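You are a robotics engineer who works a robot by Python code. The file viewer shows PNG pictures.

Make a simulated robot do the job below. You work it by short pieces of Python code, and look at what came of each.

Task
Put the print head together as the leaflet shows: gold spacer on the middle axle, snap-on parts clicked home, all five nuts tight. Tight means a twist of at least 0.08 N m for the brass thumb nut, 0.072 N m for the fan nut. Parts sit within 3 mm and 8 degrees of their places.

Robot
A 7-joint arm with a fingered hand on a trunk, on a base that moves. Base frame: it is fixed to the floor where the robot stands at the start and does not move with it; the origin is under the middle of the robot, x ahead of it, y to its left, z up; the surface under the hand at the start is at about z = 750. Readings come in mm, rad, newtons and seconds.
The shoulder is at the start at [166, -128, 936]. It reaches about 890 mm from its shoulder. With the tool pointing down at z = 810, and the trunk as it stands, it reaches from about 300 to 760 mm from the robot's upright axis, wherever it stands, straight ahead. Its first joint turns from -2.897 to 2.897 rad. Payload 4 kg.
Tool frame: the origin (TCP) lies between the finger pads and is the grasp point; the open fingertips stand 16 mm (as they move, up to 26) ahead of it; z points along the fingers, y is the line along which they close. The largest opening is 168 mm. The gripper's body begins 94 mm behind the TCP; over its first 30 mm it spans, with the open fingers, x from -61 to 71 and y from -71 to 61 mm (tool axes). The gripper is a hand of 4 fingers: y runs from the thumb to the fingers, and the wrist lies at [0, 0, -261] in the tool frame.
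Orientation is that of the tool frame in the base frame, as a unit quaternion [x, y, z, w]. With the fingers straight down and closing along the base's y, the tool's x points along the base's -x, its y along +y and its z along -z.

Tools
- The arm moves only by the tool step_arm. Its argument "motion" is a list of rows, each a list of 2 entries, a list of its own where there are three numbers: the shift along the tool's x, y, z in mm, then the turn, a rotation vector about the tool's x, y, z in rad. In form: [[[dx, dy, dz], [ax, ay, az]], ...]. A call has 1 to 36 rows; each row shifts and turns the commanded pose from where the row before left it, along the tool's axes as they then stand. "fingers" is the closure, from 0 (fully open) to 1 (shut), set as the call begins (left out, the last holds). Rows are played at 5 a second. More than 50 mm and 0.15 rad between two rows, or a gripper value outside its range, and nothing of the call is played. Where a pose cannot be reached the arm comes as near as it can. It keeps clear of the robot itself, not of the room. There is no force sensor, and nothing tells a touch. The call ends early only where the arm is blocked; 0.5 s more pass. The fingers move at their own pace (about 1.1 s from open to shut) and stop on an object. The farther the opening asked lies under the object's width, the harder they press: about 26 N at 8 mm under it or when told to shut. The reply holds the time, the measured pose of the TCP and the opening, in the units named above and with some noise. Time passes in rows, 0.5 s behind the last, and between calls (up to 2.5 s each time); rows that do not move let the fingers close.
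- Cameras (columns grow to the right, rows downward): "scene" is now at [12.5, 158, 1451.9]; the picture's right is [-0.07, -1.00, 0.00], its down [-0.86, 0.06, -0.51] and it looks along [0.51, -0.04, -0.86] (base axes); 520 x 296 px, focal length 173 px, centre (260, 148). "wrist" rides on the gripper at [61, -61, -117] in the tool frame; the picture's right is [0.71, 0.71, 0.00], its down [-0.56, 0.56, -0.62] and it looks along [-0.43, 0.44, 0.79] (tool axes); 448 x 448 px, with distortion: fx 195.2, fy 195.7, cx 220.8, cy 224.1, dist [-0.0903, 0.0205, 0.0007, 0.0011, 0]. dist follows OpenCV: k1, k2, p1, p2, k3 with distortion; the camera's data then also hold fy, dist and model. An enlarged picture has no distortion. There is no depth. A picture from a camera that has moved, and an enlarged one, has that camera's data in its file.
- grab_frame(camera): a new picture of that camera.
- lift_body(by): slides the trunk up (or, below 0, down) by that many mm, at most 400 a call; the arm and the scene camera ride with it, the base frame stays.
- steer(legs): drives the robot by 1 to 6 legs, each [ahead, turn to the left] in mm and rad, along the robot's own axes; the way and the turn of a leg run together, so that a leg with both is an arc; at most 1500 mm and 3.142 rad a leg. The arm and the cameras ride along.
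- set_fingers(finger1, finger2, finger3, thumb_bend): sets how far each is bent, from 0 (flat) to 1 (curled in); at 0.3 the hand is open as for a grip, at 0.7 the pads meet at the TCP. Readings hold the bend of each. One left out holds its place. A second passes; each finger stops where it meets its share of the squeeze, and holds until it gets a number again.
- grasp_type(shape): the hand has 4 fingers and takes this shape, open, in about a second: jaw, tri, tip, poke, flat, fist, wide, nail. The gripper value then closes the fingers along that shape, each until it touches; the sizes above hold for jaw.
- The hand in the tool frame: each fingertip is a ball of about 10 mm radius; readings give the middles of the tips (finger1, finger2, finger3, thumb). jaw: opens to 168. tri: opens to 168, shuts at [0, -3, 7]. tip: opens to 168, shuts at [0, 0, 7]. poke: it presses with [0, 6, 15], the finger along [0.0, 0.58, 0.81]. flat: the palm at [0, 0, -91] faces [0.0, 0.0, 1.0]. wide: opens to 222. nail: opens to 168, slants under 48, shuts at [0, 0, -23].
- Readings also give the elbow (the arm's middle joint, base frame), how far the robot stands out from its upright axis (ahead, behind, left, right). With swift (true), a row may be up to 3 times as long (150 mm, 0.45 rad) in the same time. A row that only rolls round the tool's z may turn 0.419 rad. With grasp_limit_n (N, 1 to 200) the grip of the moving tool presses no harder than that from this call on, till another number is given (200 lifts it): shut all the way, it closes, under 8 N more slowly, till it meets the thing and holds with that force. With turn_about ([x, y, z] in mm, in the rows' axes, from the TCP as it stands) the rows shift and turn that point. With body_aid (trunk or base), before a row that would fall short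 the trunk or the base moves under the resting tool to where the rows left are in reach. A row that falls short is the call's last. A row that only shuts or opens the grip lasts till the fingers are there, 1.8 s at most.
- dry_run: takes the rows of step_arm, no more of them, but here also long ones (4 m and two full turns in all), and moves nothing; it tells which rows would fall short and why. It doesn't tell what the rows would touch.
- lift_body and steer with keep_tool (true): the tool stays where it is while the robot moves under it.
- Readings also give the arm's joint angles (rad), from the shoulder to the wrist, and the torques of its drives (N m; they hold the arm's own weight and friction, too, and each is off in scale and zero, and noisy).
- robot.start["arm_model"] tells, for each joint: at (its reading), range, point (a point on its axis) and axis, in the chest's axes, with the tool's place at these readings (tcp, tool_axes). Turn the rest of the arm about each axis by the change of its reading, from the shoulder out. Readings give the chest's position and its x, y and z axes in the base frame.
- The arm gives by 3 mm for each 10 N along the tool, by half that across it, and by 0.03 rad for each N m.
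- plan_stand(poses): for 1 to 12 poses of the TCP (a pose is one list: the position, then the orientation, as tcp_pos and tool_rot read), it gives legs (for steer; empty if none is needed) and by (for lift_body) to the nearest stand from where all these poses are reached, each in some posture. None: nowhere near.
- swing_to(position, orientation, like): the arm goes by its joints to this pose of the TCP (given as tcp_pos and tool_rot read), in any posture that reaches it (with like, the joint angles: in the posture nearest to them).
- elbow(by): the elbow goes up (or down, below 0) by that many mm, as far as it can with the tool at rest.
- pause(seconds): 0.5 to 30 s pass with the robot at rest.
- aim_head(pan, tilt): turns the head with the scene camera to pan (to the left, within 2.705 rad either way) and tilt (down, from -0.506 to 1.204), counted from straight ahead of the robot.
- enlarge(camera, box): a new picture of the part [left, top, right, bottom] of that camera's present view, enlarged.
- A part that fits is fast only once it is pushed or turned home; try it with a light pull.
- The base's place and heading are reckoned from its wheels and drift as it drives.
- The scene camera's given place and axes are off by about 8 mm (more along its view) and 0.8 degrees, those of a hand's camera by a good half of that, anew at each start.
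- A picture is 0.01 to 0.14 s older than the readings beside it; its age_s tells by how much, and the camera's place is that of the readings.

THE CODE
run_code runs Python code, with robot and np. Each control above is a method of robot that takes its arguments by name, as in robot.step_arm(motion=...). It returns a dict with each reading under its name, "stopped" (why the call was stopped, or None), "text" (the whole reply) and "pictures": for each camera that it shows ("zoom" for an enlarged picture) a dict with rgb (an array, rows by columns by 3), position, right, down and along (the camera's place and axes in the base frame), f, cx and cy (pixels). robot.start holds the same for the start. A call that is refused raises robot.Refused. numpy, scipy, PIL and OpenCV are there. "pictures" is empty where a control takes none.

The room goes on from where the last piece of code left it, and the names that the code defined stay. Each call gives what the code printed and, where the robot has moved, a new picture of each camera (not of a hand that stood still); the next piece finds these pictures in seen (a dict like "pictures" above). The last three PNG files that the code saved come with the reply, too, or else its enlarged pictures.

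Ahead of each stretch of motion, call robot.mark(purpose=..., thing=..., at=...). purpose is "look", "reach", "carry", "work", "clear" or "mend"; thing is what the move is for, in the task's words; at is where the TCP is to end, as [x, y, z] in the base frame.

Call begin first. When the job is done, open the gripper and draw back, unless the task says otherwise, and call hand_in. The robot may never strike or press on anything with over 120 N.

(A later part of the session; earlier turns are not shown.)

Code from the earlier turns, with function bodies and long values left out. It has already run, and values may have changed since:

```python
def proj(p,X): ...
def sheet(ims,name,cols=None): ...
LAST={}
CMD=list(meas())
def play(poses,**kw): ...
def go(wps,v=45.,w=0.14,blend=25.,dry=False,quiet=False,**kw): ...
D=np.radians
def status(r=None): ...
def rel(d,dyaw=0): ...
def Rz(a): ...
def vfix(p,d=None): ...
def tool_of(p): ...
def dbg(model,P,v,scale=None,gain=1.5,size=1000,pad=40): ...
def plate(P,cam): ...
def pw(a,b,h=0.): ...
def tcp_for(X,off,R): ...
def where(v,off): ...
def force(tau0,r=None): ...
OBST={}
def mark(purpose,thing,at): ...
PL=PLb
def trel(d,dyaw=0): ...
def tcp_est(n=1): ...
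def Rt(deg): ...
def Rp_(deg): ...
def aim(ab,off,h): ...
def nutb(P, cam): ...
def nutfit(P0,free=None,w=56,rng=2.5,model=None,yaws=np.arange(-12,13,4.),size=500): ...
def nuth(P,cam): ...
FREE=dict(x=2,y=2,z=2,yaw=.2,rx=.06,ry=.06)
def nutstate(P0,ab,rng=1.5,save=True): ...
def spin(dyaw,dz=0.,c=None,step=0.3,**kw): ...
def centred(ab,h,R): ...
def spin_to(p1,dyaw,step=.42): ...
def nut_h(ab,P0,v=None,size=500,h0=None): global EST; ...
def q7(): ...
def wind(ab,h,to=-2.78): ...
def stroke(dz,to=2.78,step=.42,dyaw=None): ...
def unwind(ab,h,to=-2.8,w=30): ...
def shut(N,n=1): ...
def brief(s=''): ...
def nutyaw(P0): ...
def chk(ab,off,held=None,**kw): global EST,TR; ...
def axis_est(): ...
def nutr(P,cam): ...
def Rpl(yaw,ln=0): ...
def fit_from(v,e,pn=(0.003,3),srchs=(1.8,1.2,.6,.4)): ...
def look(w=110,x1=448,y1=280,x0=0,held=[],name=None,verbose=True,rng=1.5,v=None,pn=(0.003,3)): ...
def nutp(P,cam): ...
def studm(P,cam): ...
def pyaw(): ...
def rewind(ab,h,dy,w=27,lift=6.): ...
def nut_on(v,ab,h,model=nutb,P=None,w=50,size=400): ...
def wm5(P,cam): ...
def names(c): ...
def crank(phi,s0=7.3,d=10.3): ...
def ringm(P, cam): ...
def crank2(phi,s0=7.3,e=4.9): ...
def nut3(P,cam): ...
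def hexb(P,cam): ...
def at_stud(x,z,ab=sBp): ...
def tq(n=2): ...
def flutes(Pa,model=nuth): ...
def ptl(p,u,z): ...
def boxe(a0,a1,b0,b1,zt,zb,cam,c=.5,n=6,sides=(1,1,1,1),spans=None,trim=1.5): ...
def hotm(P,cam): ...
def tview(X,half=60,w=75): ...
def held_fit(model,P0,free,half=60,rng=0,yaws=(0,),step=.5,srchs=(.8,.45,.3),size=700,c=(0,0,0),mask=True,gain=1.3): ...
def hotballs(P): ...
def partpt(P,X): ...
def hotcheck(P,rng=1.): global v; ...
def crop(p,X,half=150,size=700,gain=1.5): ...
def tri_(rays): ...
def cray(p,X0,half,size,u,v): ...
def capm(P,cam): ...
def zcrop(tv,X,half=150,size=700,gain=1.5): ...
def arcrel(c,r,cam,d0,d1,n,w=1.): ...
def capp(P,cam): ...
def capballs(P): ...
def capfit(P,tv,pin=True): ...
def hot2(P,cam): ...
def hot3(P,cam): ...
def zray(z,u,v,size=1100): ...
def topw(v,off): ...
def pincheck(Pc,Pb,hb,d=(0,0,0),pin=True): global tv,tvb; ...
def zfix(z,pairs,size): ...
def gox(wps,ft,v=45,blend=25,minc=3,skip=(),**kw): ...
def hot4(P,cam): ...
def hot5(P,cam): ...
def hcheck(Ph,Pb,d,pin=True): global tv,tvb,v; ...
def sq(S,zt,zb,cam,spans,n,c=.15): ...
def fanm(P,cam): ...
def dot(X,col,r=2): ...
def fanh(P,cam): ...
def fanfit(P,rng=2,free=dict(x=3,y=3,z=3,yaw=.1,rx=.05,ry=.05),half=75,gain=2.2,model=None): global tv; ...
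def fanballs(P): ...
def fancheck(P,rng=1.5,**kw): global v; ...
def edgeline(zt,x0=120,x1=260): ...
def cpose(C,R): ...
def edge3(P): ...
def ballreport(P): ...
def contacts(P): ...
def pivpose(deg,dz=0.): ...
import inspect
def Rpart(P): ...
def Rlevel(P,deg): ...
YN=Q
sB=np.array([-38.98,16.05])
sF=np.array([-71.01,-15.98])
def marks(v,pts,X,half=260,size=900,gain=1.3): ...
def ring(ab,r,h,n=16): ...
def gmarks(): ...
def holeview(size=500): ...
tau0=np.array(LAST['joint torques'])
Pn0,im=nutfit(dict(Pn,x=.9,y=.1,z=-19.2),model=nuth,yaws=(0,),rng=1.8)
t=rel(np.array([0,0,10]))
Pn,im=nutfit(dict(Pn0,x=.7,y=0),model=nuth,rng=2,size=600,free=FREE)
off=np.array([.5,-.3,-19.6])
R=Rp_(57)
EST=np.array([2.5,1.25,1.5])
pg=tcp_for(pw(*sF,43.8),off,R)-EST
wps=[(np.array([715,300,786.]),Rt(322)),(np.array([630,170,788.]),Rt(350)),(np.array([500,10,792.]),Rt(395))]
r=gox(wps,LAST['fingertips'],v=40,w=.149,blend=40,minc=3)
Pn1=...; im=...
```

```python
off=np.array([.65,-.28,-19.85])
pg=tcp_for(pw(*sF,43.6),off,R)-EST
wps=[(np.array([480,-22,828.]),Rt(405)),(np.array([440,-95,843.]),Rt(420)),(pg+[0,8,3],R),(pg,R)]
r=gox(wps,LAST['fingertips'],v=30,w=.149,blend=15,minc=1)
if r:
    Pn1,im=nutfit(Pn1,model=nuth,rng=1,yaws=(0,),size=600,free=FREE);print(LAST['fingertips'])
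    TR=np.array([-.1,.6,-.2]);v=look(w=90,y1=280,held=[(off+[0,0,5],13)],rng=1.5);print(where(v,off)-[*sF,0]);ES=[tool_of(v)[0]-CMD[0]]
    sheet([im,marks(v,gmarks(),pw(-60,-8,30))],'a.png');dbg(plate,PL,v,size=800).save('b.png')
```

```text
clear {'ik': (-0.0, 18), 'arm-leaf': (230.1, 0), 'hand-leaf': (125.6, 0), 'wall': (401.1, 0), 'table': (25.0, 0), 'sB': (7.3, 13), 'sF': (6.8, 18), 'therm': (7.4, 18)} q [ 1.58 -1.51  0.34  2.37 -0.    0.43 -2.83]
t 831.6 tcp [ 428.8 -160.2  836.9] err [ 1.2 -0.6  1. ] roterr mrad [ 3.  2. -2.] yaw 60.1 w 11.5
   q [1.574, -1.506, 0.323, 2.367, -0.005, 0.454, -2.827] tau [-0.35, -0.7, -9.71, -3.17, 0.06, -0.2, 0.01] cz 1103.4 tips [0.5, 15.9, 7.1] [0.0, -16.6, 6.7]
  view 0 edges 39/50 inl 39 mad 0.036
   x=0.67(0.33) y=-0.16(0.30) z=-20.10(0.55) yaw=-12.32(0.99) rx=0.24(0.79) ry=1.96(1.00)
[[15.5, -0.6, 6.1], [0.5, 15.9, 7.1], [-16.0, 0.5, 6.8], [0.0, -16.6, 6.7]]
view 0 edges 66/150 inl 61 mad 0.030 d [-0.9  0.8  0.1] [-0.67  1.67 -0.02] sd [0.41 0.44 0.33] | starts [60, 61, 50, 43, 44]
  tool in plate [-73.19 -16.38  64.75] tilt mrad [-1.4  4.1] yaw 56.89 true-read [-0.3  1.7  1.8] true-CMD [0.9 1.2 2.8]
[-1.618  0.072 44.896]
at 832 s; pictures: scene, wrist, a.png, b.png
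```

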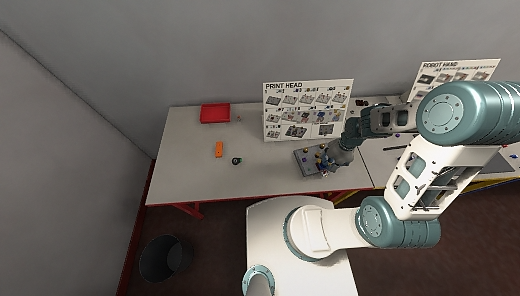

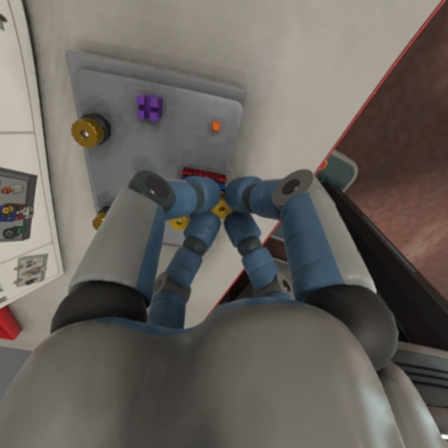

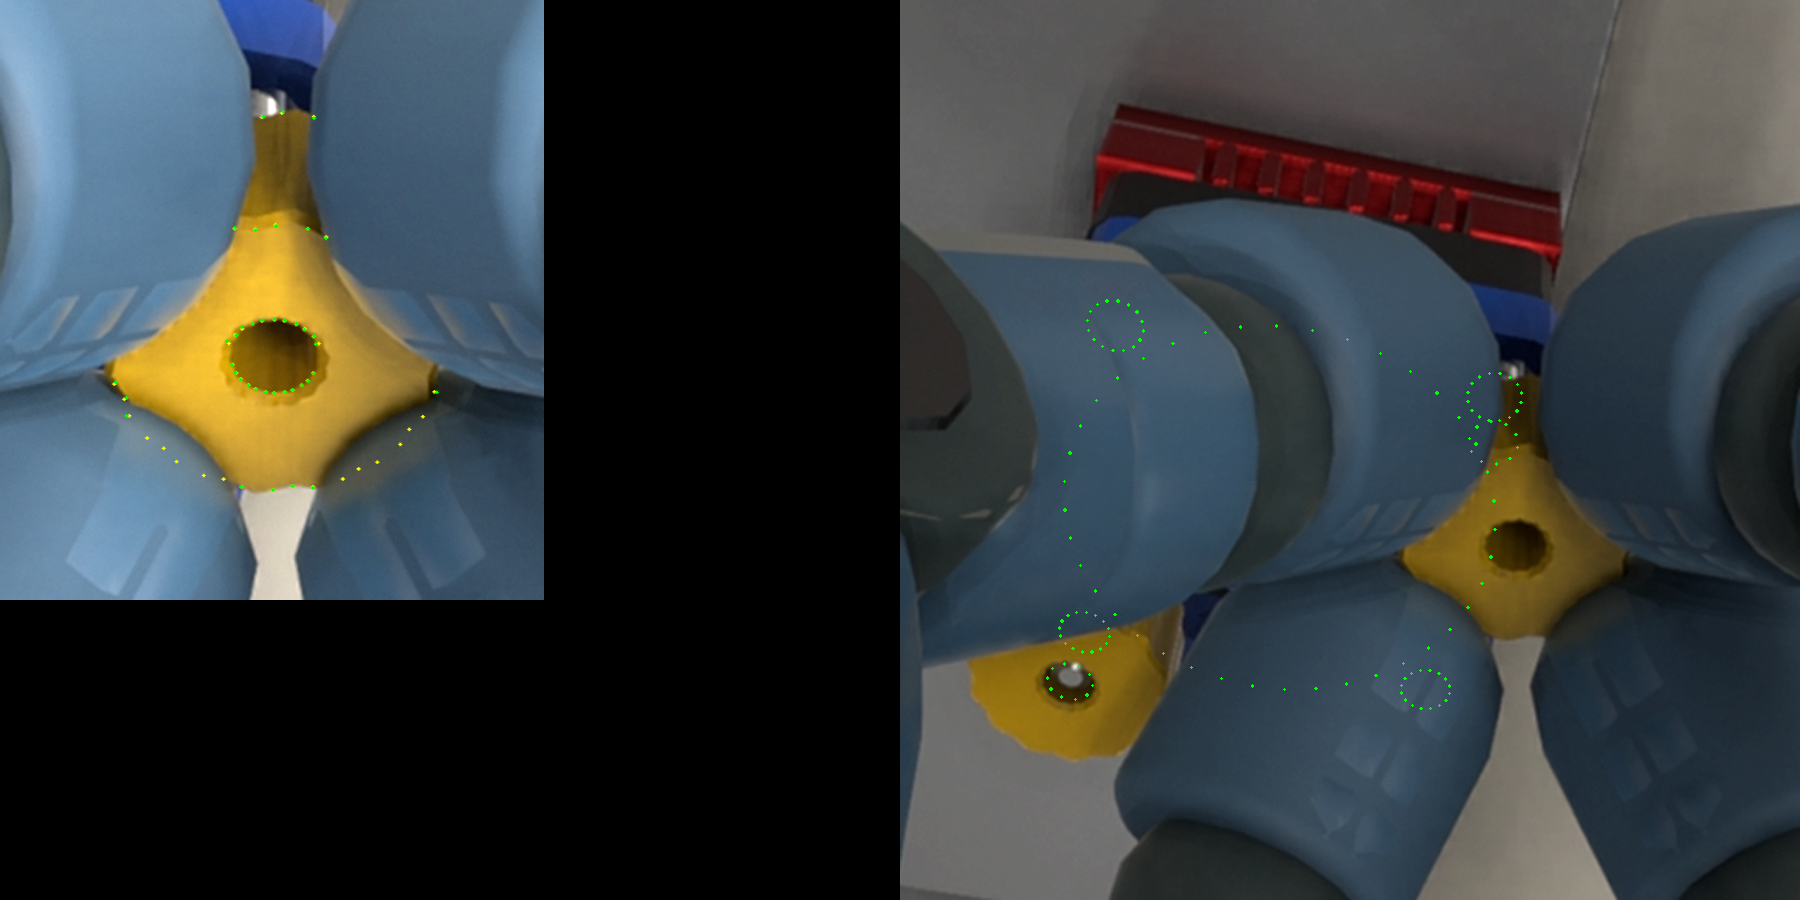

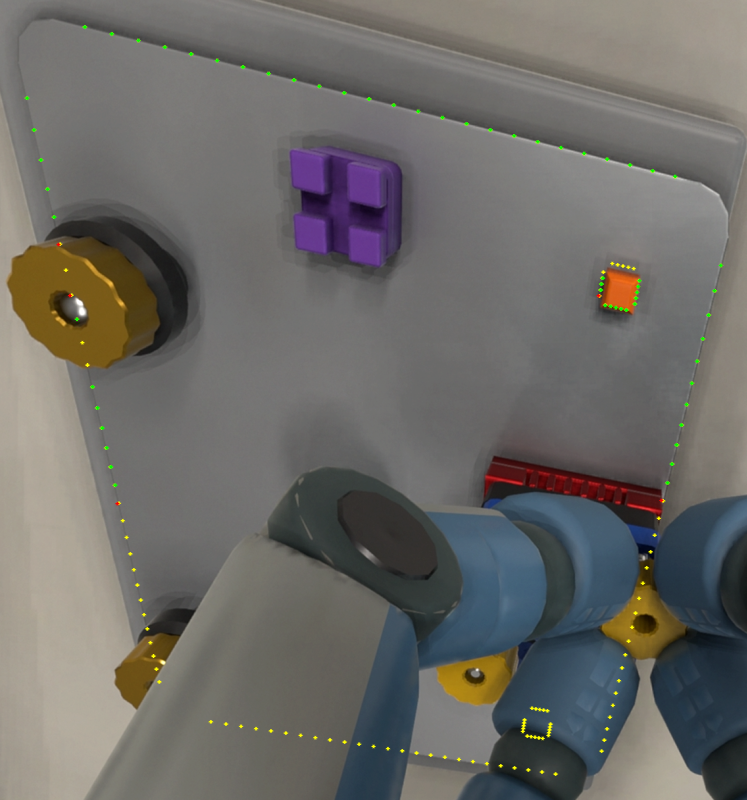

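```python
def cpx(v,X,half,size,px):
    q=proj(v,np.array(X,float));a=np.maximum(np.array(q[:2])-half,0).astype(int);b=(np.array(q[:2])+half).astype(int)
    w=min(b[0],v['rgb'].shape[1])-a[0];return np.array(px,float)*w/size+a-.5
def vray(v,u): 
    d=np.array(v['along'])+(u[0]-v['cx'])/v['f']*np.array(v['right'])+(u[1]-v['cy'])/v['f']*np.array(v['down']);return d/np.linalg.norm(d)
im1=marks(v,[pw(*sB,39.5)],pw(*sB,39.5),half=40,size=640);im2=marks(v,ring(sF,2.3,30.2,24)+ring(sF,2,31,24),pw(*sF,30.2),half=40,size=640,gain=2.5)
sheet([im1,im2],'a.png');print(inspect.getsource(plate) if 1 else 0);print(PL)
```

```text
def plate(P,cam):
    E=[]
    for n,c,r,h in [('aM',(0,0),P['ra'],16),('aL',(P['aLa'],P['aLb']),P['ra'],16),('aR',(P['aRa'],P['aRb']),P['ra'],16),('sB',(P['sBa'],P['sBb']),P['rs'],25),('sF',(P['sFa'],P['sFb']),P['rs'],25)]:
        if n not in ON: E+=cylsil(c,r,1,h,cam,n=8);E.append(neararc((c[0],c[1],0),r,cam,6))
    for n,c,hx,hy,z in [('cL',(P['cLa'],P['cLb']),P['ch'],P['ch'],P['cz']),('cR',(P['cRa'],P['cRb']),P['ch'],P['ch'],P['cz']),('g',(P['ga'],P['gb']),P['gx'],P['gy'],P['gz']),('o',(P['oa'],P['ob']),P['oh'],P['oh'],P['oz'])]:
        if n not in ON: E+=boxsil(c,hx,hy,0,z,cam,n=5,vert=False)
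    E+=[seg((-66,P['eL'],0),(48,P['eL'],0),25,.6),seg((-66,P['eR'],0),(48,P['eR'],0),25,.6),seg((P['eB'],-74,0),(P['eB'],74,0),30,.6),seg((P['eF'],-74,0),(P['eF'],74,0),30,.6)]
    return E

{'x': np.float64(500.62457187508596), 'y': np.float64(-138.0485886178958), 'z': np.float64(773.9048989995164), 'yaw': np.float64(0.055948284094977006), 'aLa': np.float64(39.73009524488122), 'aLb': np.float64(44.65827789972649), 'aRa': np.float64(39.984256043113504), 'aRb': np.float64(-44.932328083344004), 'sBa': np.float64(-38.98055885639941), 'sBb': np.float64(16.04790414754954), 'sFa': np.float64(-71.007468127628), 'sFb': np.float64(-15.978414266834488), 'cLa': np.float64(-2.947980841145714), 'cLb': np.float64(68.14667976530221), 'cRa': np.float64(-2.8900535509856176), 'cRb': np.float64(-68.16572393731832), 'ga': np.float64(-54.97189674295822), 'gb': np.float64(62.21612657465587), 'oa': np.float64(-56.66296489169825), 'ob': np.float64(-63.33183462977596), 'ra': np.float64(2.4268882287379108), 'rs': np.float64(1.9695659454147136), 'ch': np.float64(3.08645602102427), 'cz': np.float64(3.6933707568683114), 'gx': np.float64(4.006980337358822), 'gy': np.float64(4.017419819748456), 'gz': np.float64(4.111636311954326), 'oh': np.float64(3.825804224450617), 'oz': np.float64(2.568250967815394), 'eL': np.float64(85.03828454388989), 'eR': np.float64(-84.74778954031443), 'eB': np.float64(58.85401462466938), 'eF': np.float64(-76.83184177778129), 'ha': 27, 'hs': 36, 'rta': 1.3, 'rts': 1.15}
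at 832 s; pictures: a.png
```

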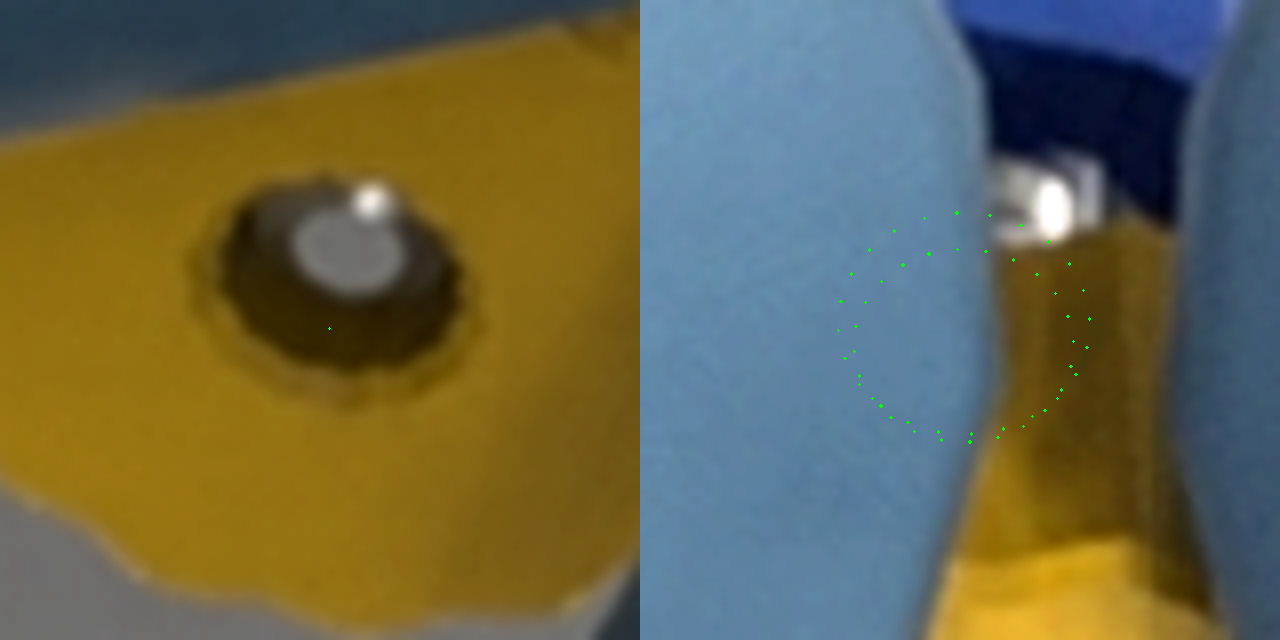

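```python
vf=vfix(v)
im1=marks(vf,[pw(*sB,39.5)],pw(*sB,39.5),half=40,size=640);im2=marks(vf,ring(sF,2.3,30.2,24)+ring(sF,2,31,24),pw(*sF,30.2),half=40,size=640,gain=2.5)
sheet([im1,im2],'a.png')
```

```text
at 832 s; pictures: a.png
```

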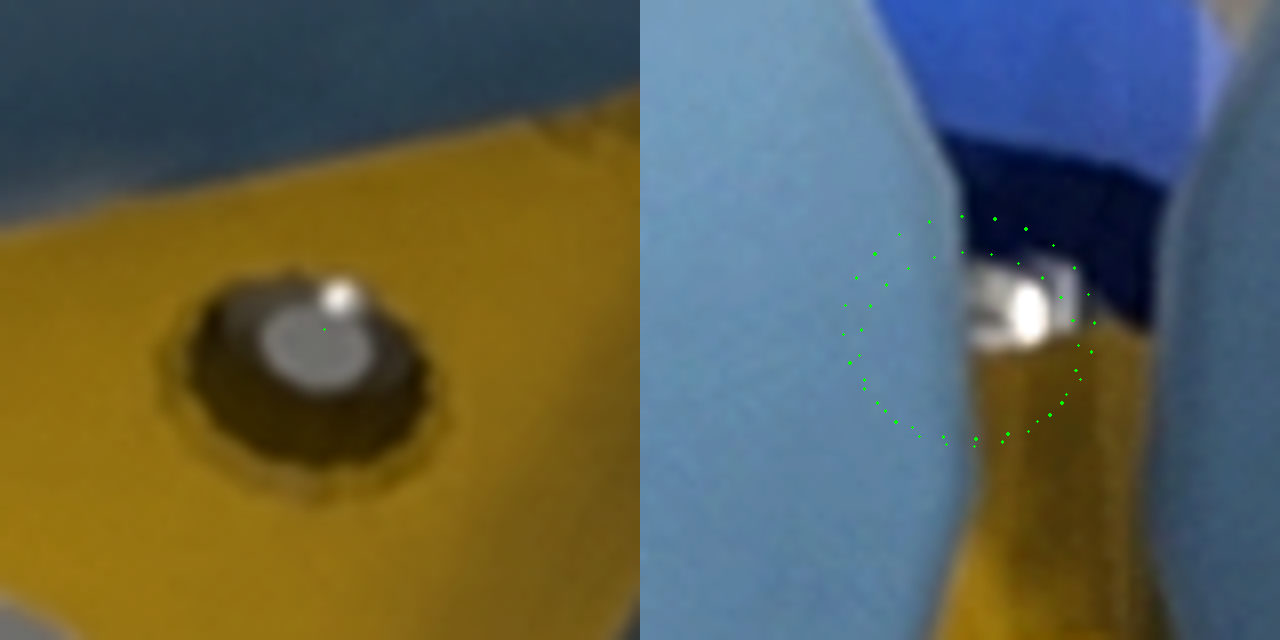

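```python
Rtrue=tool_of(v)[1];EST=np.array([1.6,1.2,2.2]);off=np.array([.6,-.25,-19.95])
t=aim(sF,off,42.3);mark('carry','fan nut',t[0]);go([t],v=1.5);tau0=np.array(LAST['joint torques'])
Pn1,im=nutfit(Pn1,model=nuth,rng=1,yaws=(0,),size=600,free=FREE);print(LAST['fingertips'])
v=look(w=90,y1=280,held=[(off+[0,0,5],13)],rng=1.5);print(where(v,off)-[*sF,0]);ES.append(tool_of(v)[0]-CMD[0]);print(ES)
sheet([im,marks(vfix(v),gmarks(),pw(-60,-8,30))],'a.png')
```

```text
t 832.6 tcp [ 431.5 -159.6  835.8] err [3.  0.  1.8] roterr mrad [ 2.  1. -2.] yaw 60.1 w 11.5
   q [1.567, -1.504, 0.33, 2.361, -0.003, 0.452, -2.82] tau [-0.09, -0.51, -9.7, -3.18, -0.08, -0.1, -0.02] cz 1103.4 tips [0.5, 15.9, 7.1] [0.0, -16.6, 6.7]
  view 0 edges 35/50 inl 35 mad 0.032
   x=0.08(0.45) y=-0.31(0.31) z=-19.40(0.68) yaw=-12.87(1.06) rx=0.86(0.80) ry=3.61(1.20)
[[15.5, -0.6, 6.1], [0.5, 15.9, 7.1], [-16.0, 0.5, 6.8], [0.0, -16.6, 6.7]]
view 0 edges 65/150 inl 65 mad 0.035 d [-1.6  0.4  0.5] [-0.71  1.35  0.01] sd [0.41 0.43 0.32] | starts [65, 65, 65, 38, 40]
  tool in plate [-70.6  -15.9   63.51] tilt mrad [-1.6  3.5] yaw 56.86 true-read [-0.5  1.7  1.6] true-CMD [2.5 1.8 3.5]
[ 0.916  0.518 43.559]
[array([0.912, 1.153, 2.795]), array([2.489, 1.781, 3.46 ])]
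at 833 s; pictures: scene, wrist, a.png
```

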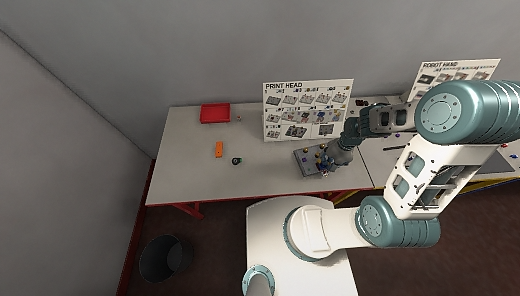

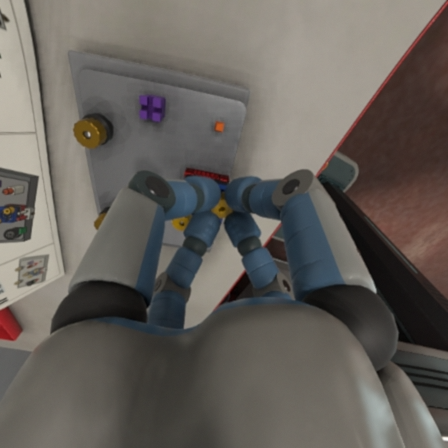

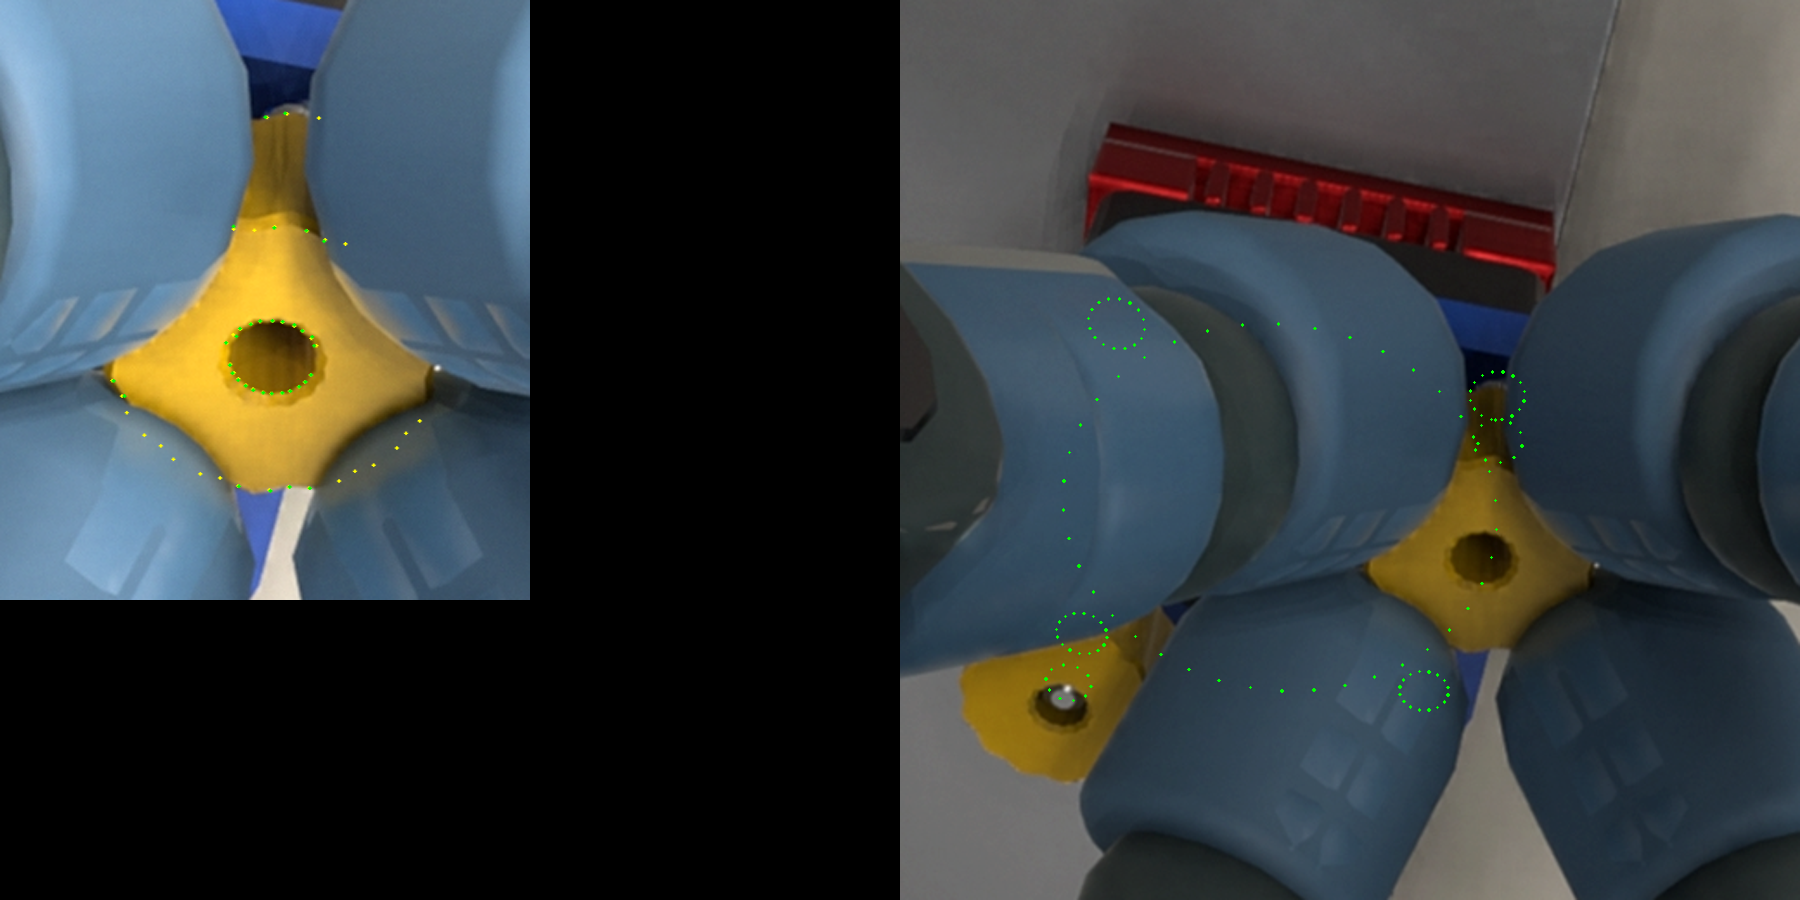

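```python
EST=np.array([1.9,1.4,2.4]);Rtrue=tool_of(v)[1];off=np.array([.35,-.25,-19.8])
ps=[aim(sF,off,h) for h in [41.8,41.1,40.3,39.5,38.7,37.9,37.1,36.3,35.5]]
mark('carry','fan nut',ps[-1][0]);status(play(ps));print(force(tau0))
Pn1,im=nutfit(Pn1,model=nuth,rng=1,yaws=(0,),size=600,free=FREE);print(LAST['fingertips'])
v=look(w=90,y1=280,held=[(off+[0,0,5],13)],rng=1.5);print(where(v,off)-[*sF,0]);ES.append(tool_of(v)[0]-CMD[0])
sheet([im,marks(vfix(v),gmarks(),pw(-60,-8,30))],'a.png')
```

```text
t 834.6 tcp [ 430.3 -158.   827.4] err [1.9 1.6 0.6] roterr mrad [ 3.  2. -4.] yaw 60.0 w 11.8
   q [1.621, -1.559, 0.389, 2.323, -0.003, 0.429, -2.82] tau [-0.16, -0.29, -10.98, -3.14, -0.2, -0.29, -0.05] cz 1104.1 tips [0.5, 15.9, 7.1] [0.0, -16.6, 6.7]
[0.445 0.224 2.272]
  view 0 edges 35/50 inl 35 mad 0.036
   x=-0.21(0.45) y=-0.07(0.30) z=-19.20(0.66) yaw=-12.12(1.11) rx=2.44(0.85) ry=3.11(1.26)
[[16.7, -0.4, 7.6], [0.5, 15.9, 7.1], [-15.3, -0.2, 7.6], [0.0, -16.6, 6.7]]
view 0 edges 61/150 inl 53 mad 0.006 d [ 0.   1.5 -0.1] [-0.34 -1.82  4.31] sd [0.47 0.34 0.31] | starts [55, 55, 53, 55, 53]
  tool in plate [-71.81 -15.47  48.72] tilt mrad [-2.4  1.8] yaw 56.83 true-read [-0.5  0.5 -4.8] true-CMD [ 1.4  2.1 -4.2]
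[-0.447  0.705 28.917]
at 835 s; pictures: scene, wrist, a.png
```

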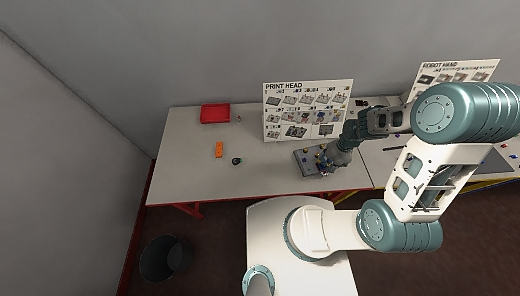

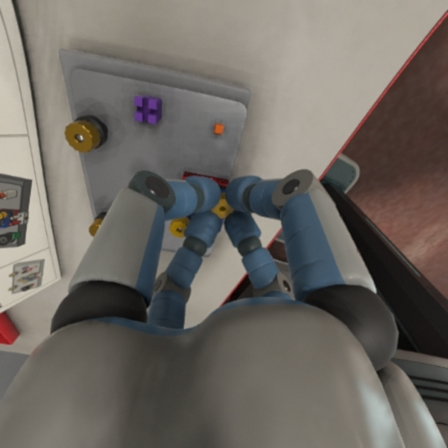

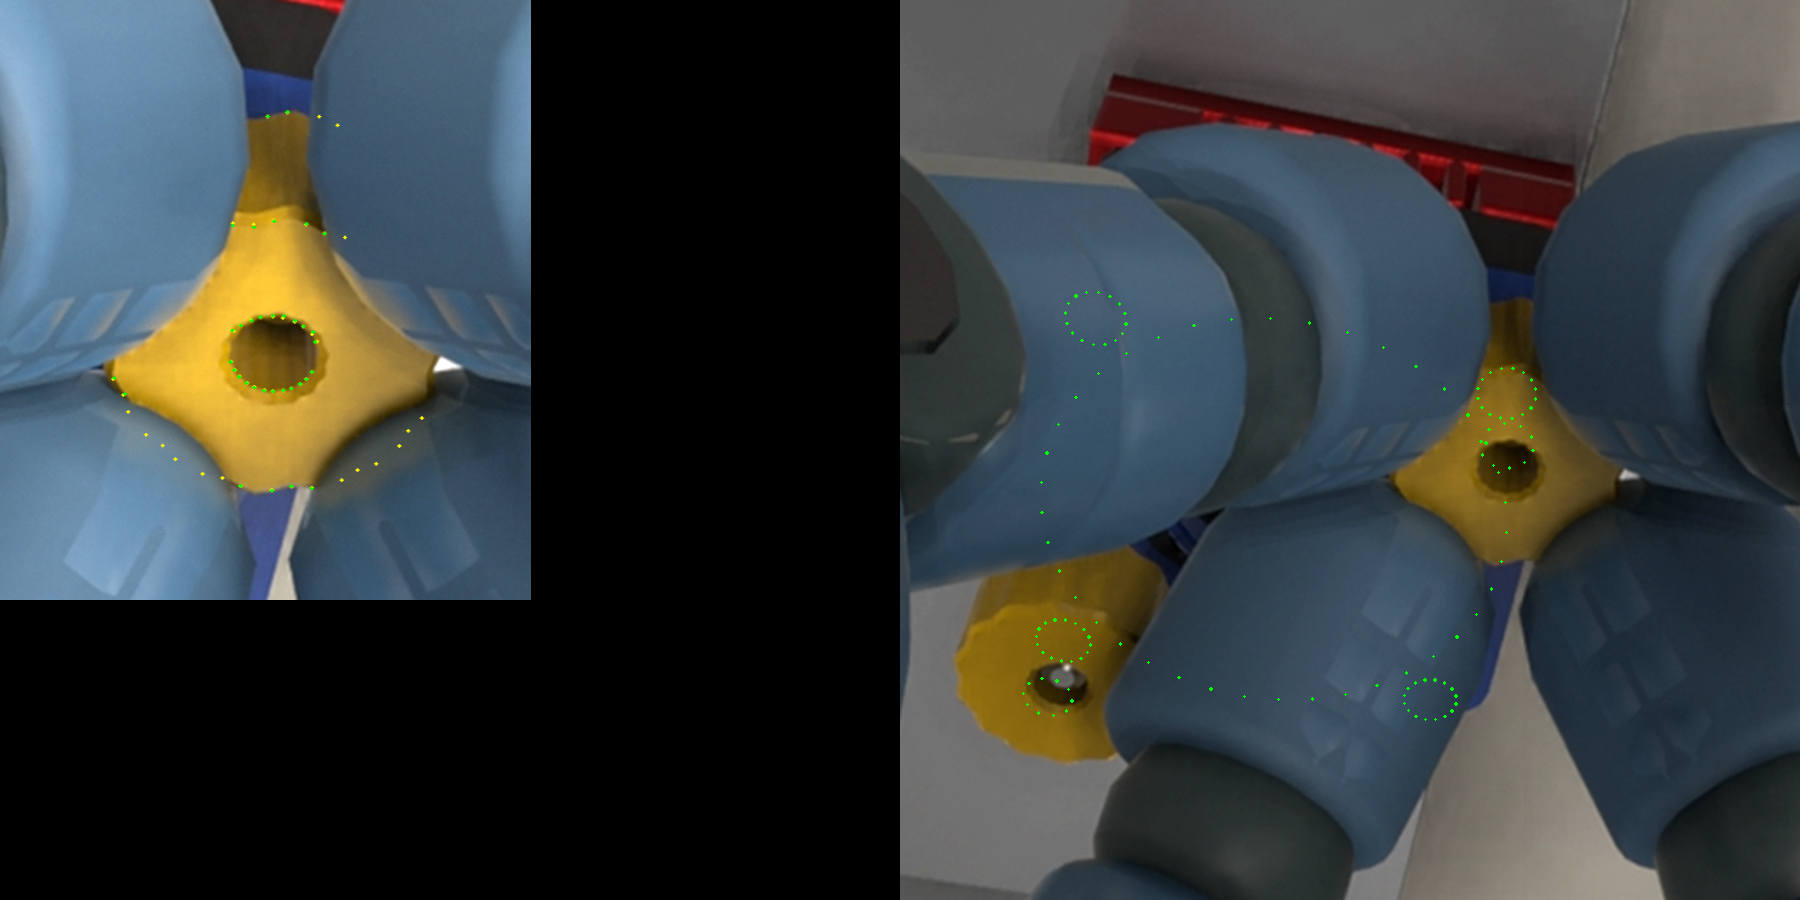

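```python
plate0=plate
def placed(model,P,ab,h,yaw,cam,w=1.):
    Q=Rz(yaw);c=np.array([ab[0],ab[1],h]);return [((Q@p_.T).T+c,(Q@t_.T).T,w_*w) for p_,t_,w_ in model(P,Q.T@(np.array(cam)-c))]
def plate(P,cam): return plate0(P,cam)+placed(nutb,YN,sB,30.15,D(19.7),cam)
TR=np.array([-.2,1.2,.8])
v=look(held=[(off+[0,0,5],13)],rng=1.,v=v);print(where(v,off)-[*sF,0])
sheet([dbg(plate,PL,v,size=900),marks(vfix(v),gmarks(),pw(-60,-8,30))],'a.png')
```

```text
view 0 edges 64/221 inl 56 mad 0.043 d [ 0.1  1.7 -0.9] [-1.04  1.04 -0.27] sd [0.32 0.42 0.21] | starts [56, 56, 56, 56, 56]
  tool in plate [-71.03 -15.9   54.07] tilt mrad [-2.1  1.8] yaw 56.87 true-read [0.3 0.1 0.6] true-CMD [2.2 1.7 1.2]
[ 0.344  0.267 34.273]
at 835 s; pictures: a.png
```

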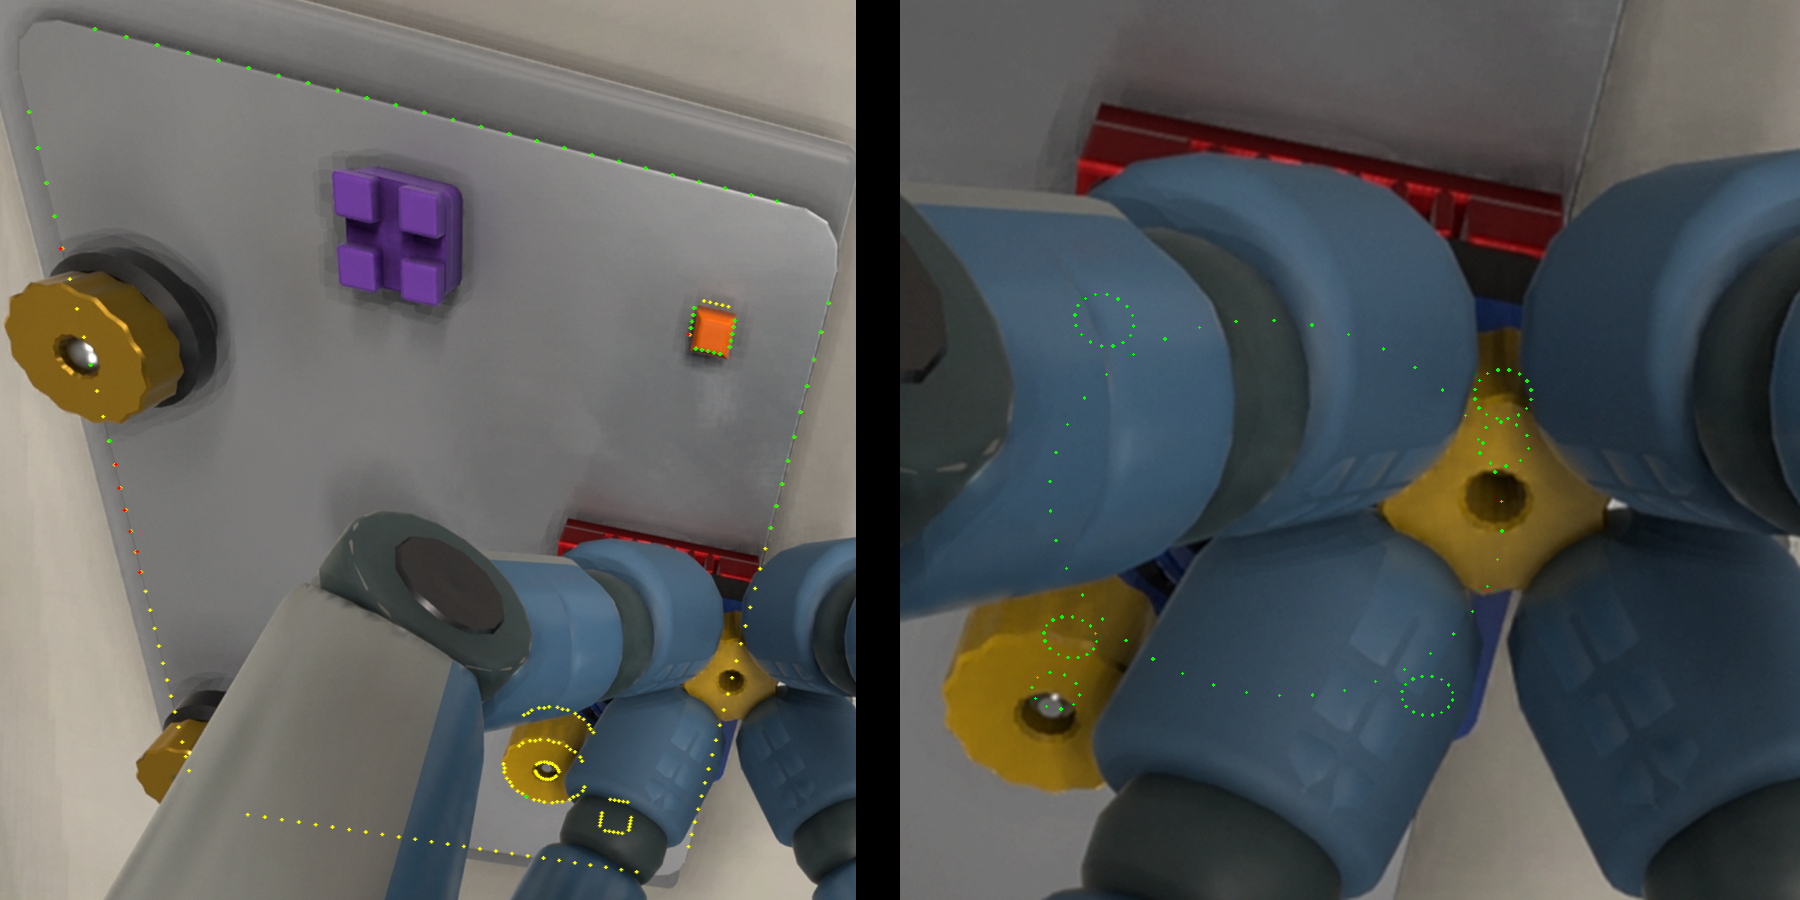

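```python
EST=np.array([2.0,1.55,1.4]);EST=axis_est();print(EST)
pc=centred(sF,65.3,None)[0];mark('work','fan nut',pc)
play([(CMD[0]+[0,0,.2],Rz(.003)@CMD[1]),(CMD[0]+[0,0,1.],CMD[1].copy()),(CMD[0]+[0,0,6],CMD[1].copy()),(pc,CMD[1].copy())],fingers=1-23/168,grasp_limit_n=10)
TR=np.array([-.2,1.,.6])
v=look(w=90,y1=280,held=[(np.array([.7,0,-25]),10)],rng=1.)
im=nut_on(v,sF,33,model=nuth,P=YN,size=600)
sheet([im,marks(vfix(v),gmarks(),pw(-60,-8,30))],'a.png');print(LAST['fingertips'])
```

```text
[2.751 2.56  1.4  ]
view 0 edges 65/221 inl 64 mad 0.024 d [ 0.1 -0.1 -1.3] [-0.01  0.6   0.11] sd [0.37 0.44 0.25] | starts [63, 64, 64, 64, 63]
  tool in plate [-71.31 -17.09  65.14] tilt mrad [-0.1  4.1] yaw 56.85 true-read [-1.   1.2  1.2] true-CMD [2.5 1.4 1.2]
  view 0 edges 49/49 inl 48 mad 0.031
   x=1.02(0.19) y=0.17(0.19) z=-31.69(0.42) yaw=10.18(0.66)
underside h 33.32 (by size 33.46), side 0.09 flutes at 15.6
[[21.2, 0.1, 5.6], [0.2, 21.6, 6.3], [-20.6, 0.0, 7.0], [0.7, -20.4, 6.9]]
at 836 s; pictures: scene, wrist, a.png
```

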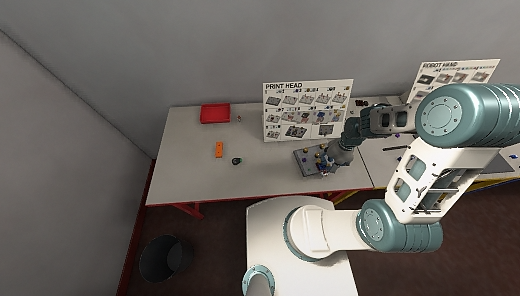

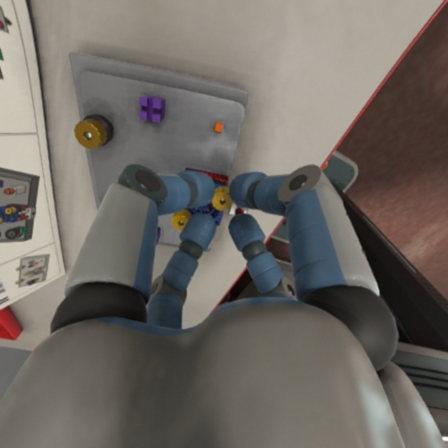

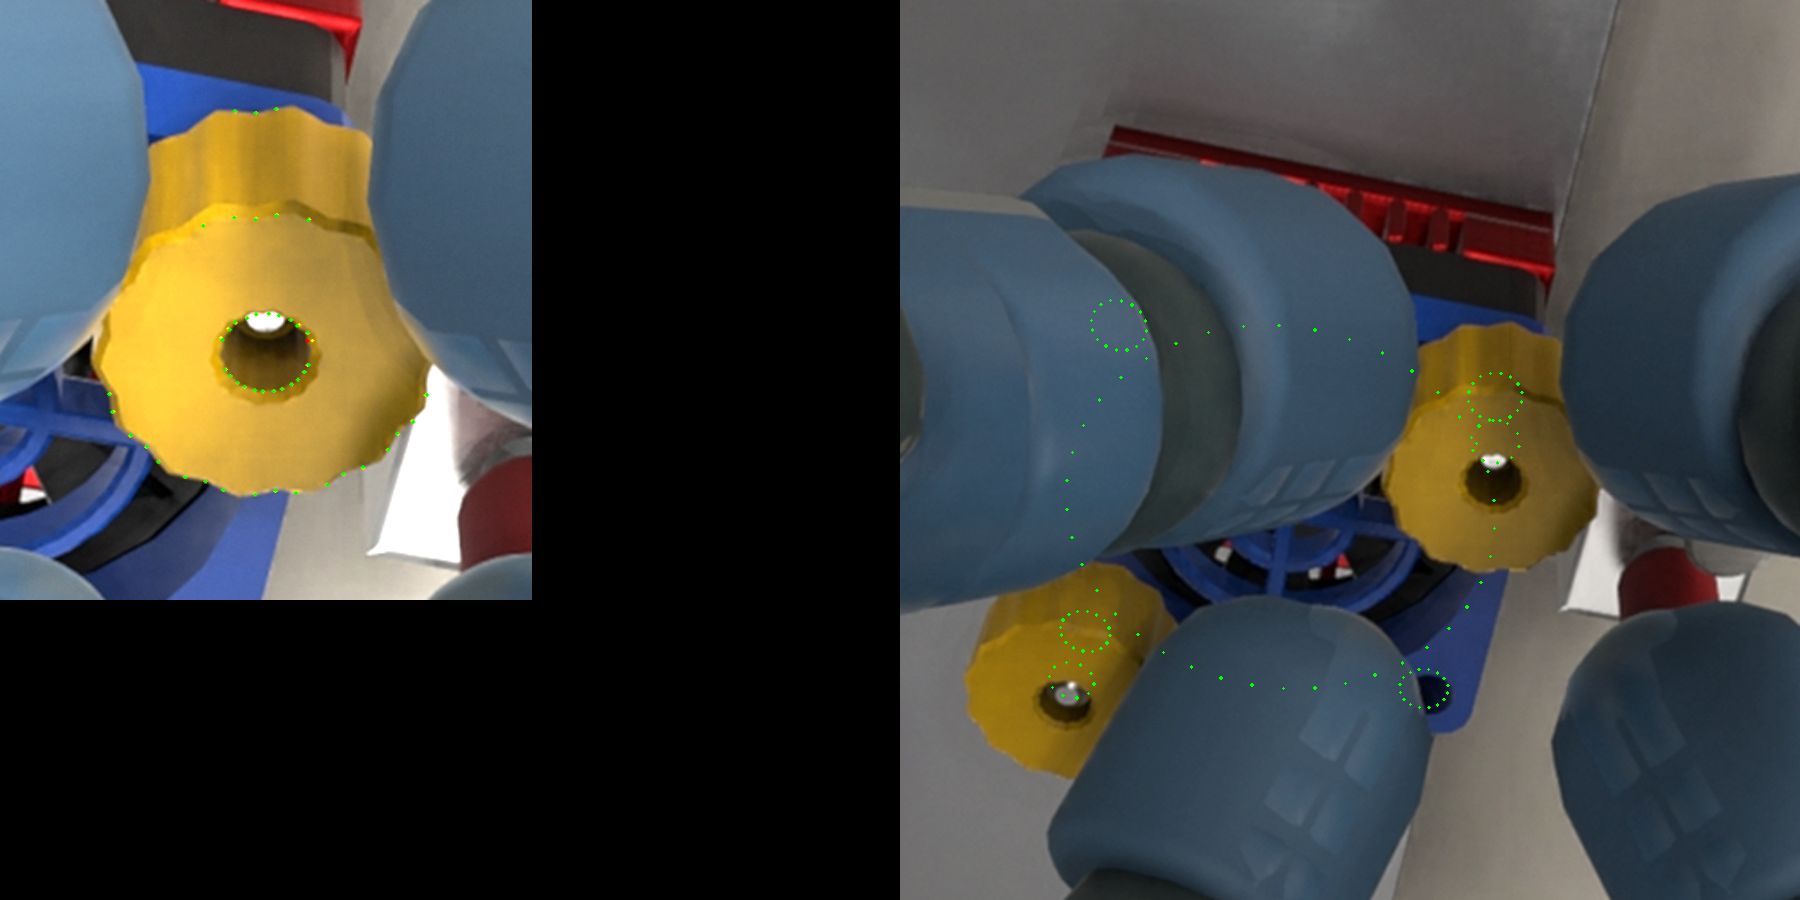

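```python
EST=np.array([2.9,2.5,1.3]);tau0=np.array(LAST['joint torques'])
R_=CMD[1].copy();mark('work','fan nut',centred(sF,58.4,None)[0])
play([centred(sF,h,R_) for h in (65.3,64.3,62,59.8,58.4)],fingers=1-5/168,grasp_limit_n=200);brief('pressed');ims=[holeview(400)]
stroke(-.6,to=2.8);brief('stroke');ims.append(holeview(400))
sheet(ims,'a.png',2)
```

```text
pressed t 838.2 q7 -2.826 tau7 -0.02 F [ 0.2 -0.  -1. ] tips [ 11.   0.   1.   9.  -9.   0.   0. -10.]
stroke t 841.6 q7 2.801 tau7 -0.01 F [ 0.3 -0.5 -3.6] tips [ 11.   0.   1.   9.  -9.   0.   0. -10.]
at 842 s; pictures: scene, wrist, a.png
```

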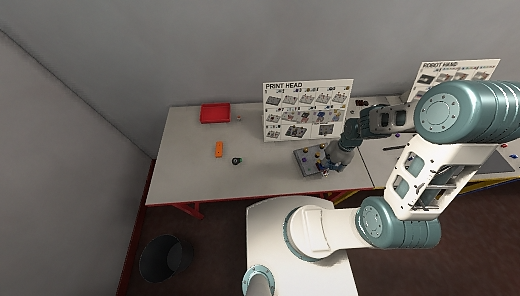

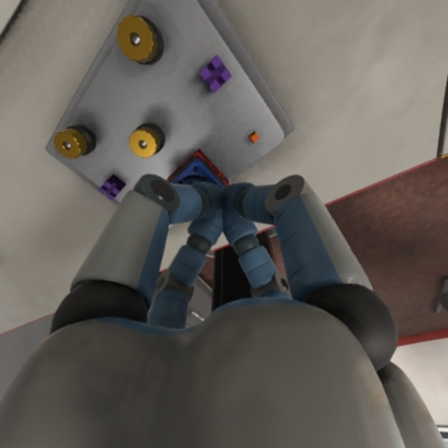

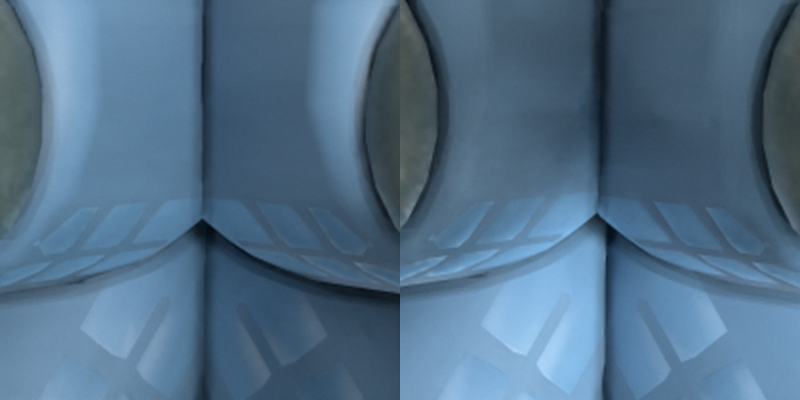

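```python
print(LAST['fingertips'])
def back(ab,h,w=None,to=-2.8):
    ps=spin(np.degrees(q7()-to),0,step=.42);p1=centred(ab,h,None)[0];p0=CMD[0].copy()
    out=[((p0+p1)/2+[0,0,1],CMD[1].copy())]+[(p1,R) for p,R in ps]
    return play(out,swift=True,**({} if w is None else dict(fingers=1-w/168)))
mark('work','fan nut',centred(sF,64.8,None)[0])
back(sF,64.8,w=20);brief('wound')
v=look(w=90,y1=280,held=[(np.array([.7,0,-25]),10)],rng=1.)
im=nut_on(v,sF,32.7,model=nuth,P=YN,size=600);im.save('a.png')
```

```text
[[10.8, 0.4, 4.3], [1.1, 9.1, 5.1], [-9.4, 0.2, 5.4], [0.2, -9.8, 5.2]]
wound t 845.3 q7 -2.805 tau7 -0.01 F [ 0.1 -0.2 -0.8] tips [ 19.   0.  -1.  20. -19.  -0.   0. -20.]
view 0 edges 61/220 inl 59 mad 0.023 d [-0.9  0.5 -0.2] [-0.78  0.62  0.61] sd [0.41 0.45 0.32] | starts [59, 59, 59, 59, 59]
  tool in plate [-71.65 -17.26  66.01] tilt mrad [3.6 4.9] yaw 55.58 true-read [ 0.1  1.3 -0.2] true-CMD [2.3 1.2 2.5]
  view 0 edges 48/49 inl 47 mad 0.032
   x=1.37(0.20) y=0.29(0.20) z=-32.92(0.45) yaw=-0.47(0.67)
underside h 33.34 (by size 33.10), side 0.01 flutes at 3.7
at 845 s; pictures: scene, wrist, a.png
```

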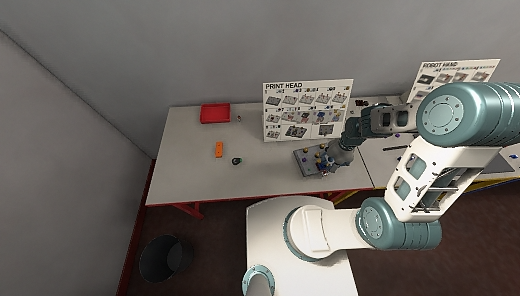

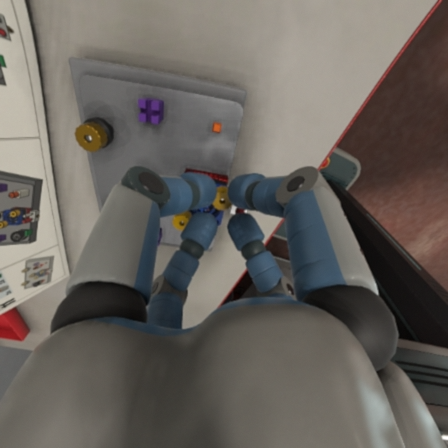

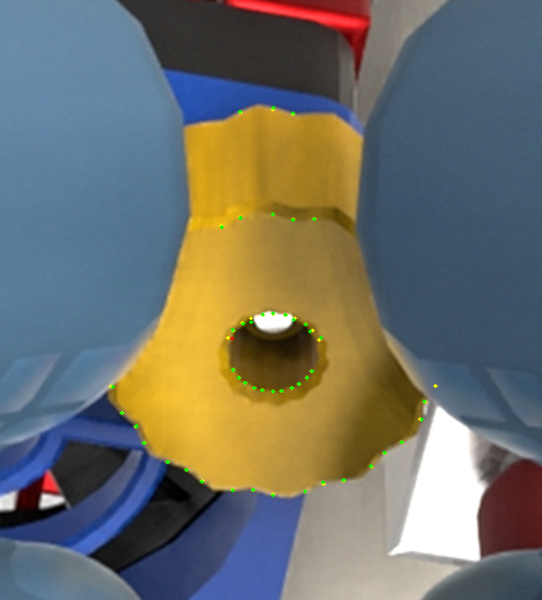

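```python
def topstroke(h,dz=-.6,**kw):
    R_=CMD[1].copy();mark('work','fan nut',centred(sF,h,None)[0]);h0=(CMD[0]+EST)[2]-PL['z']
    play([centred(sF,x,R_) for x in np.linspace(h0,h,5)],**kw);brief('pressed')
    stroke(dz,to=2.8);brief('stroke')
EST=np.array([2.9,2.4,1.6])
topstroke(55.4,fingers=1.0,grasp_limit_n=13)
back(sF,64.3,w=20);brief('wound')
v=look(w=90,y1=280,held=[(np.array([.7,0,-25]),10)],rng=1.)
im=nut_on(v,sF,32.7,model=nuth,P=YN,size=600);im.save('a.png')
```

```text
pressed t 847.4 q7 -2.8 tau7 -0.03 F [  2.5  -0.1 -20.5] tips [ 10.   0.  -0.  10. -10.   0.   0.  -9.]
stroke t 851.0 q7 2.803 tau7 0.02 F [  0.    0.2 -11.9] tips [ 10.   0.  -0.  10. -10.   0.   0.  -9.]
wound t 854.7 q7 -2.806 tau7 -0.03 F [ 0.4  0.1 -0.9] tips [ 19.   0.  -0.  19. -18.  -0.   0. -21.]
view 0 edges 66/220 inl 60 mad 0.032 d [-0.5  0.4  0.5] [-0.91  0.55  0.82] sd [0.36 0.46 0.2 ] | starts [60, 60, 60, 60, 60]
  tool in plate [-71.6  -16.81  65.55] tilt mrad [1.2 5.1] yaw 55.70 true-read [0.7 1.6 1.2] true-CMD [2.4 1.5 2.8]
  view 0 edges 48/50 inl 47 mad 0.028
   x=0.98(0.18) y=-0.10(0.18) z=-33.03(0.42) yaw=13.10(0.67)
underside h 32.58 (by size 32.53), side 0.08 flutes at 17.4
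at 855 s; pictures: scene, wrist, a.png
```

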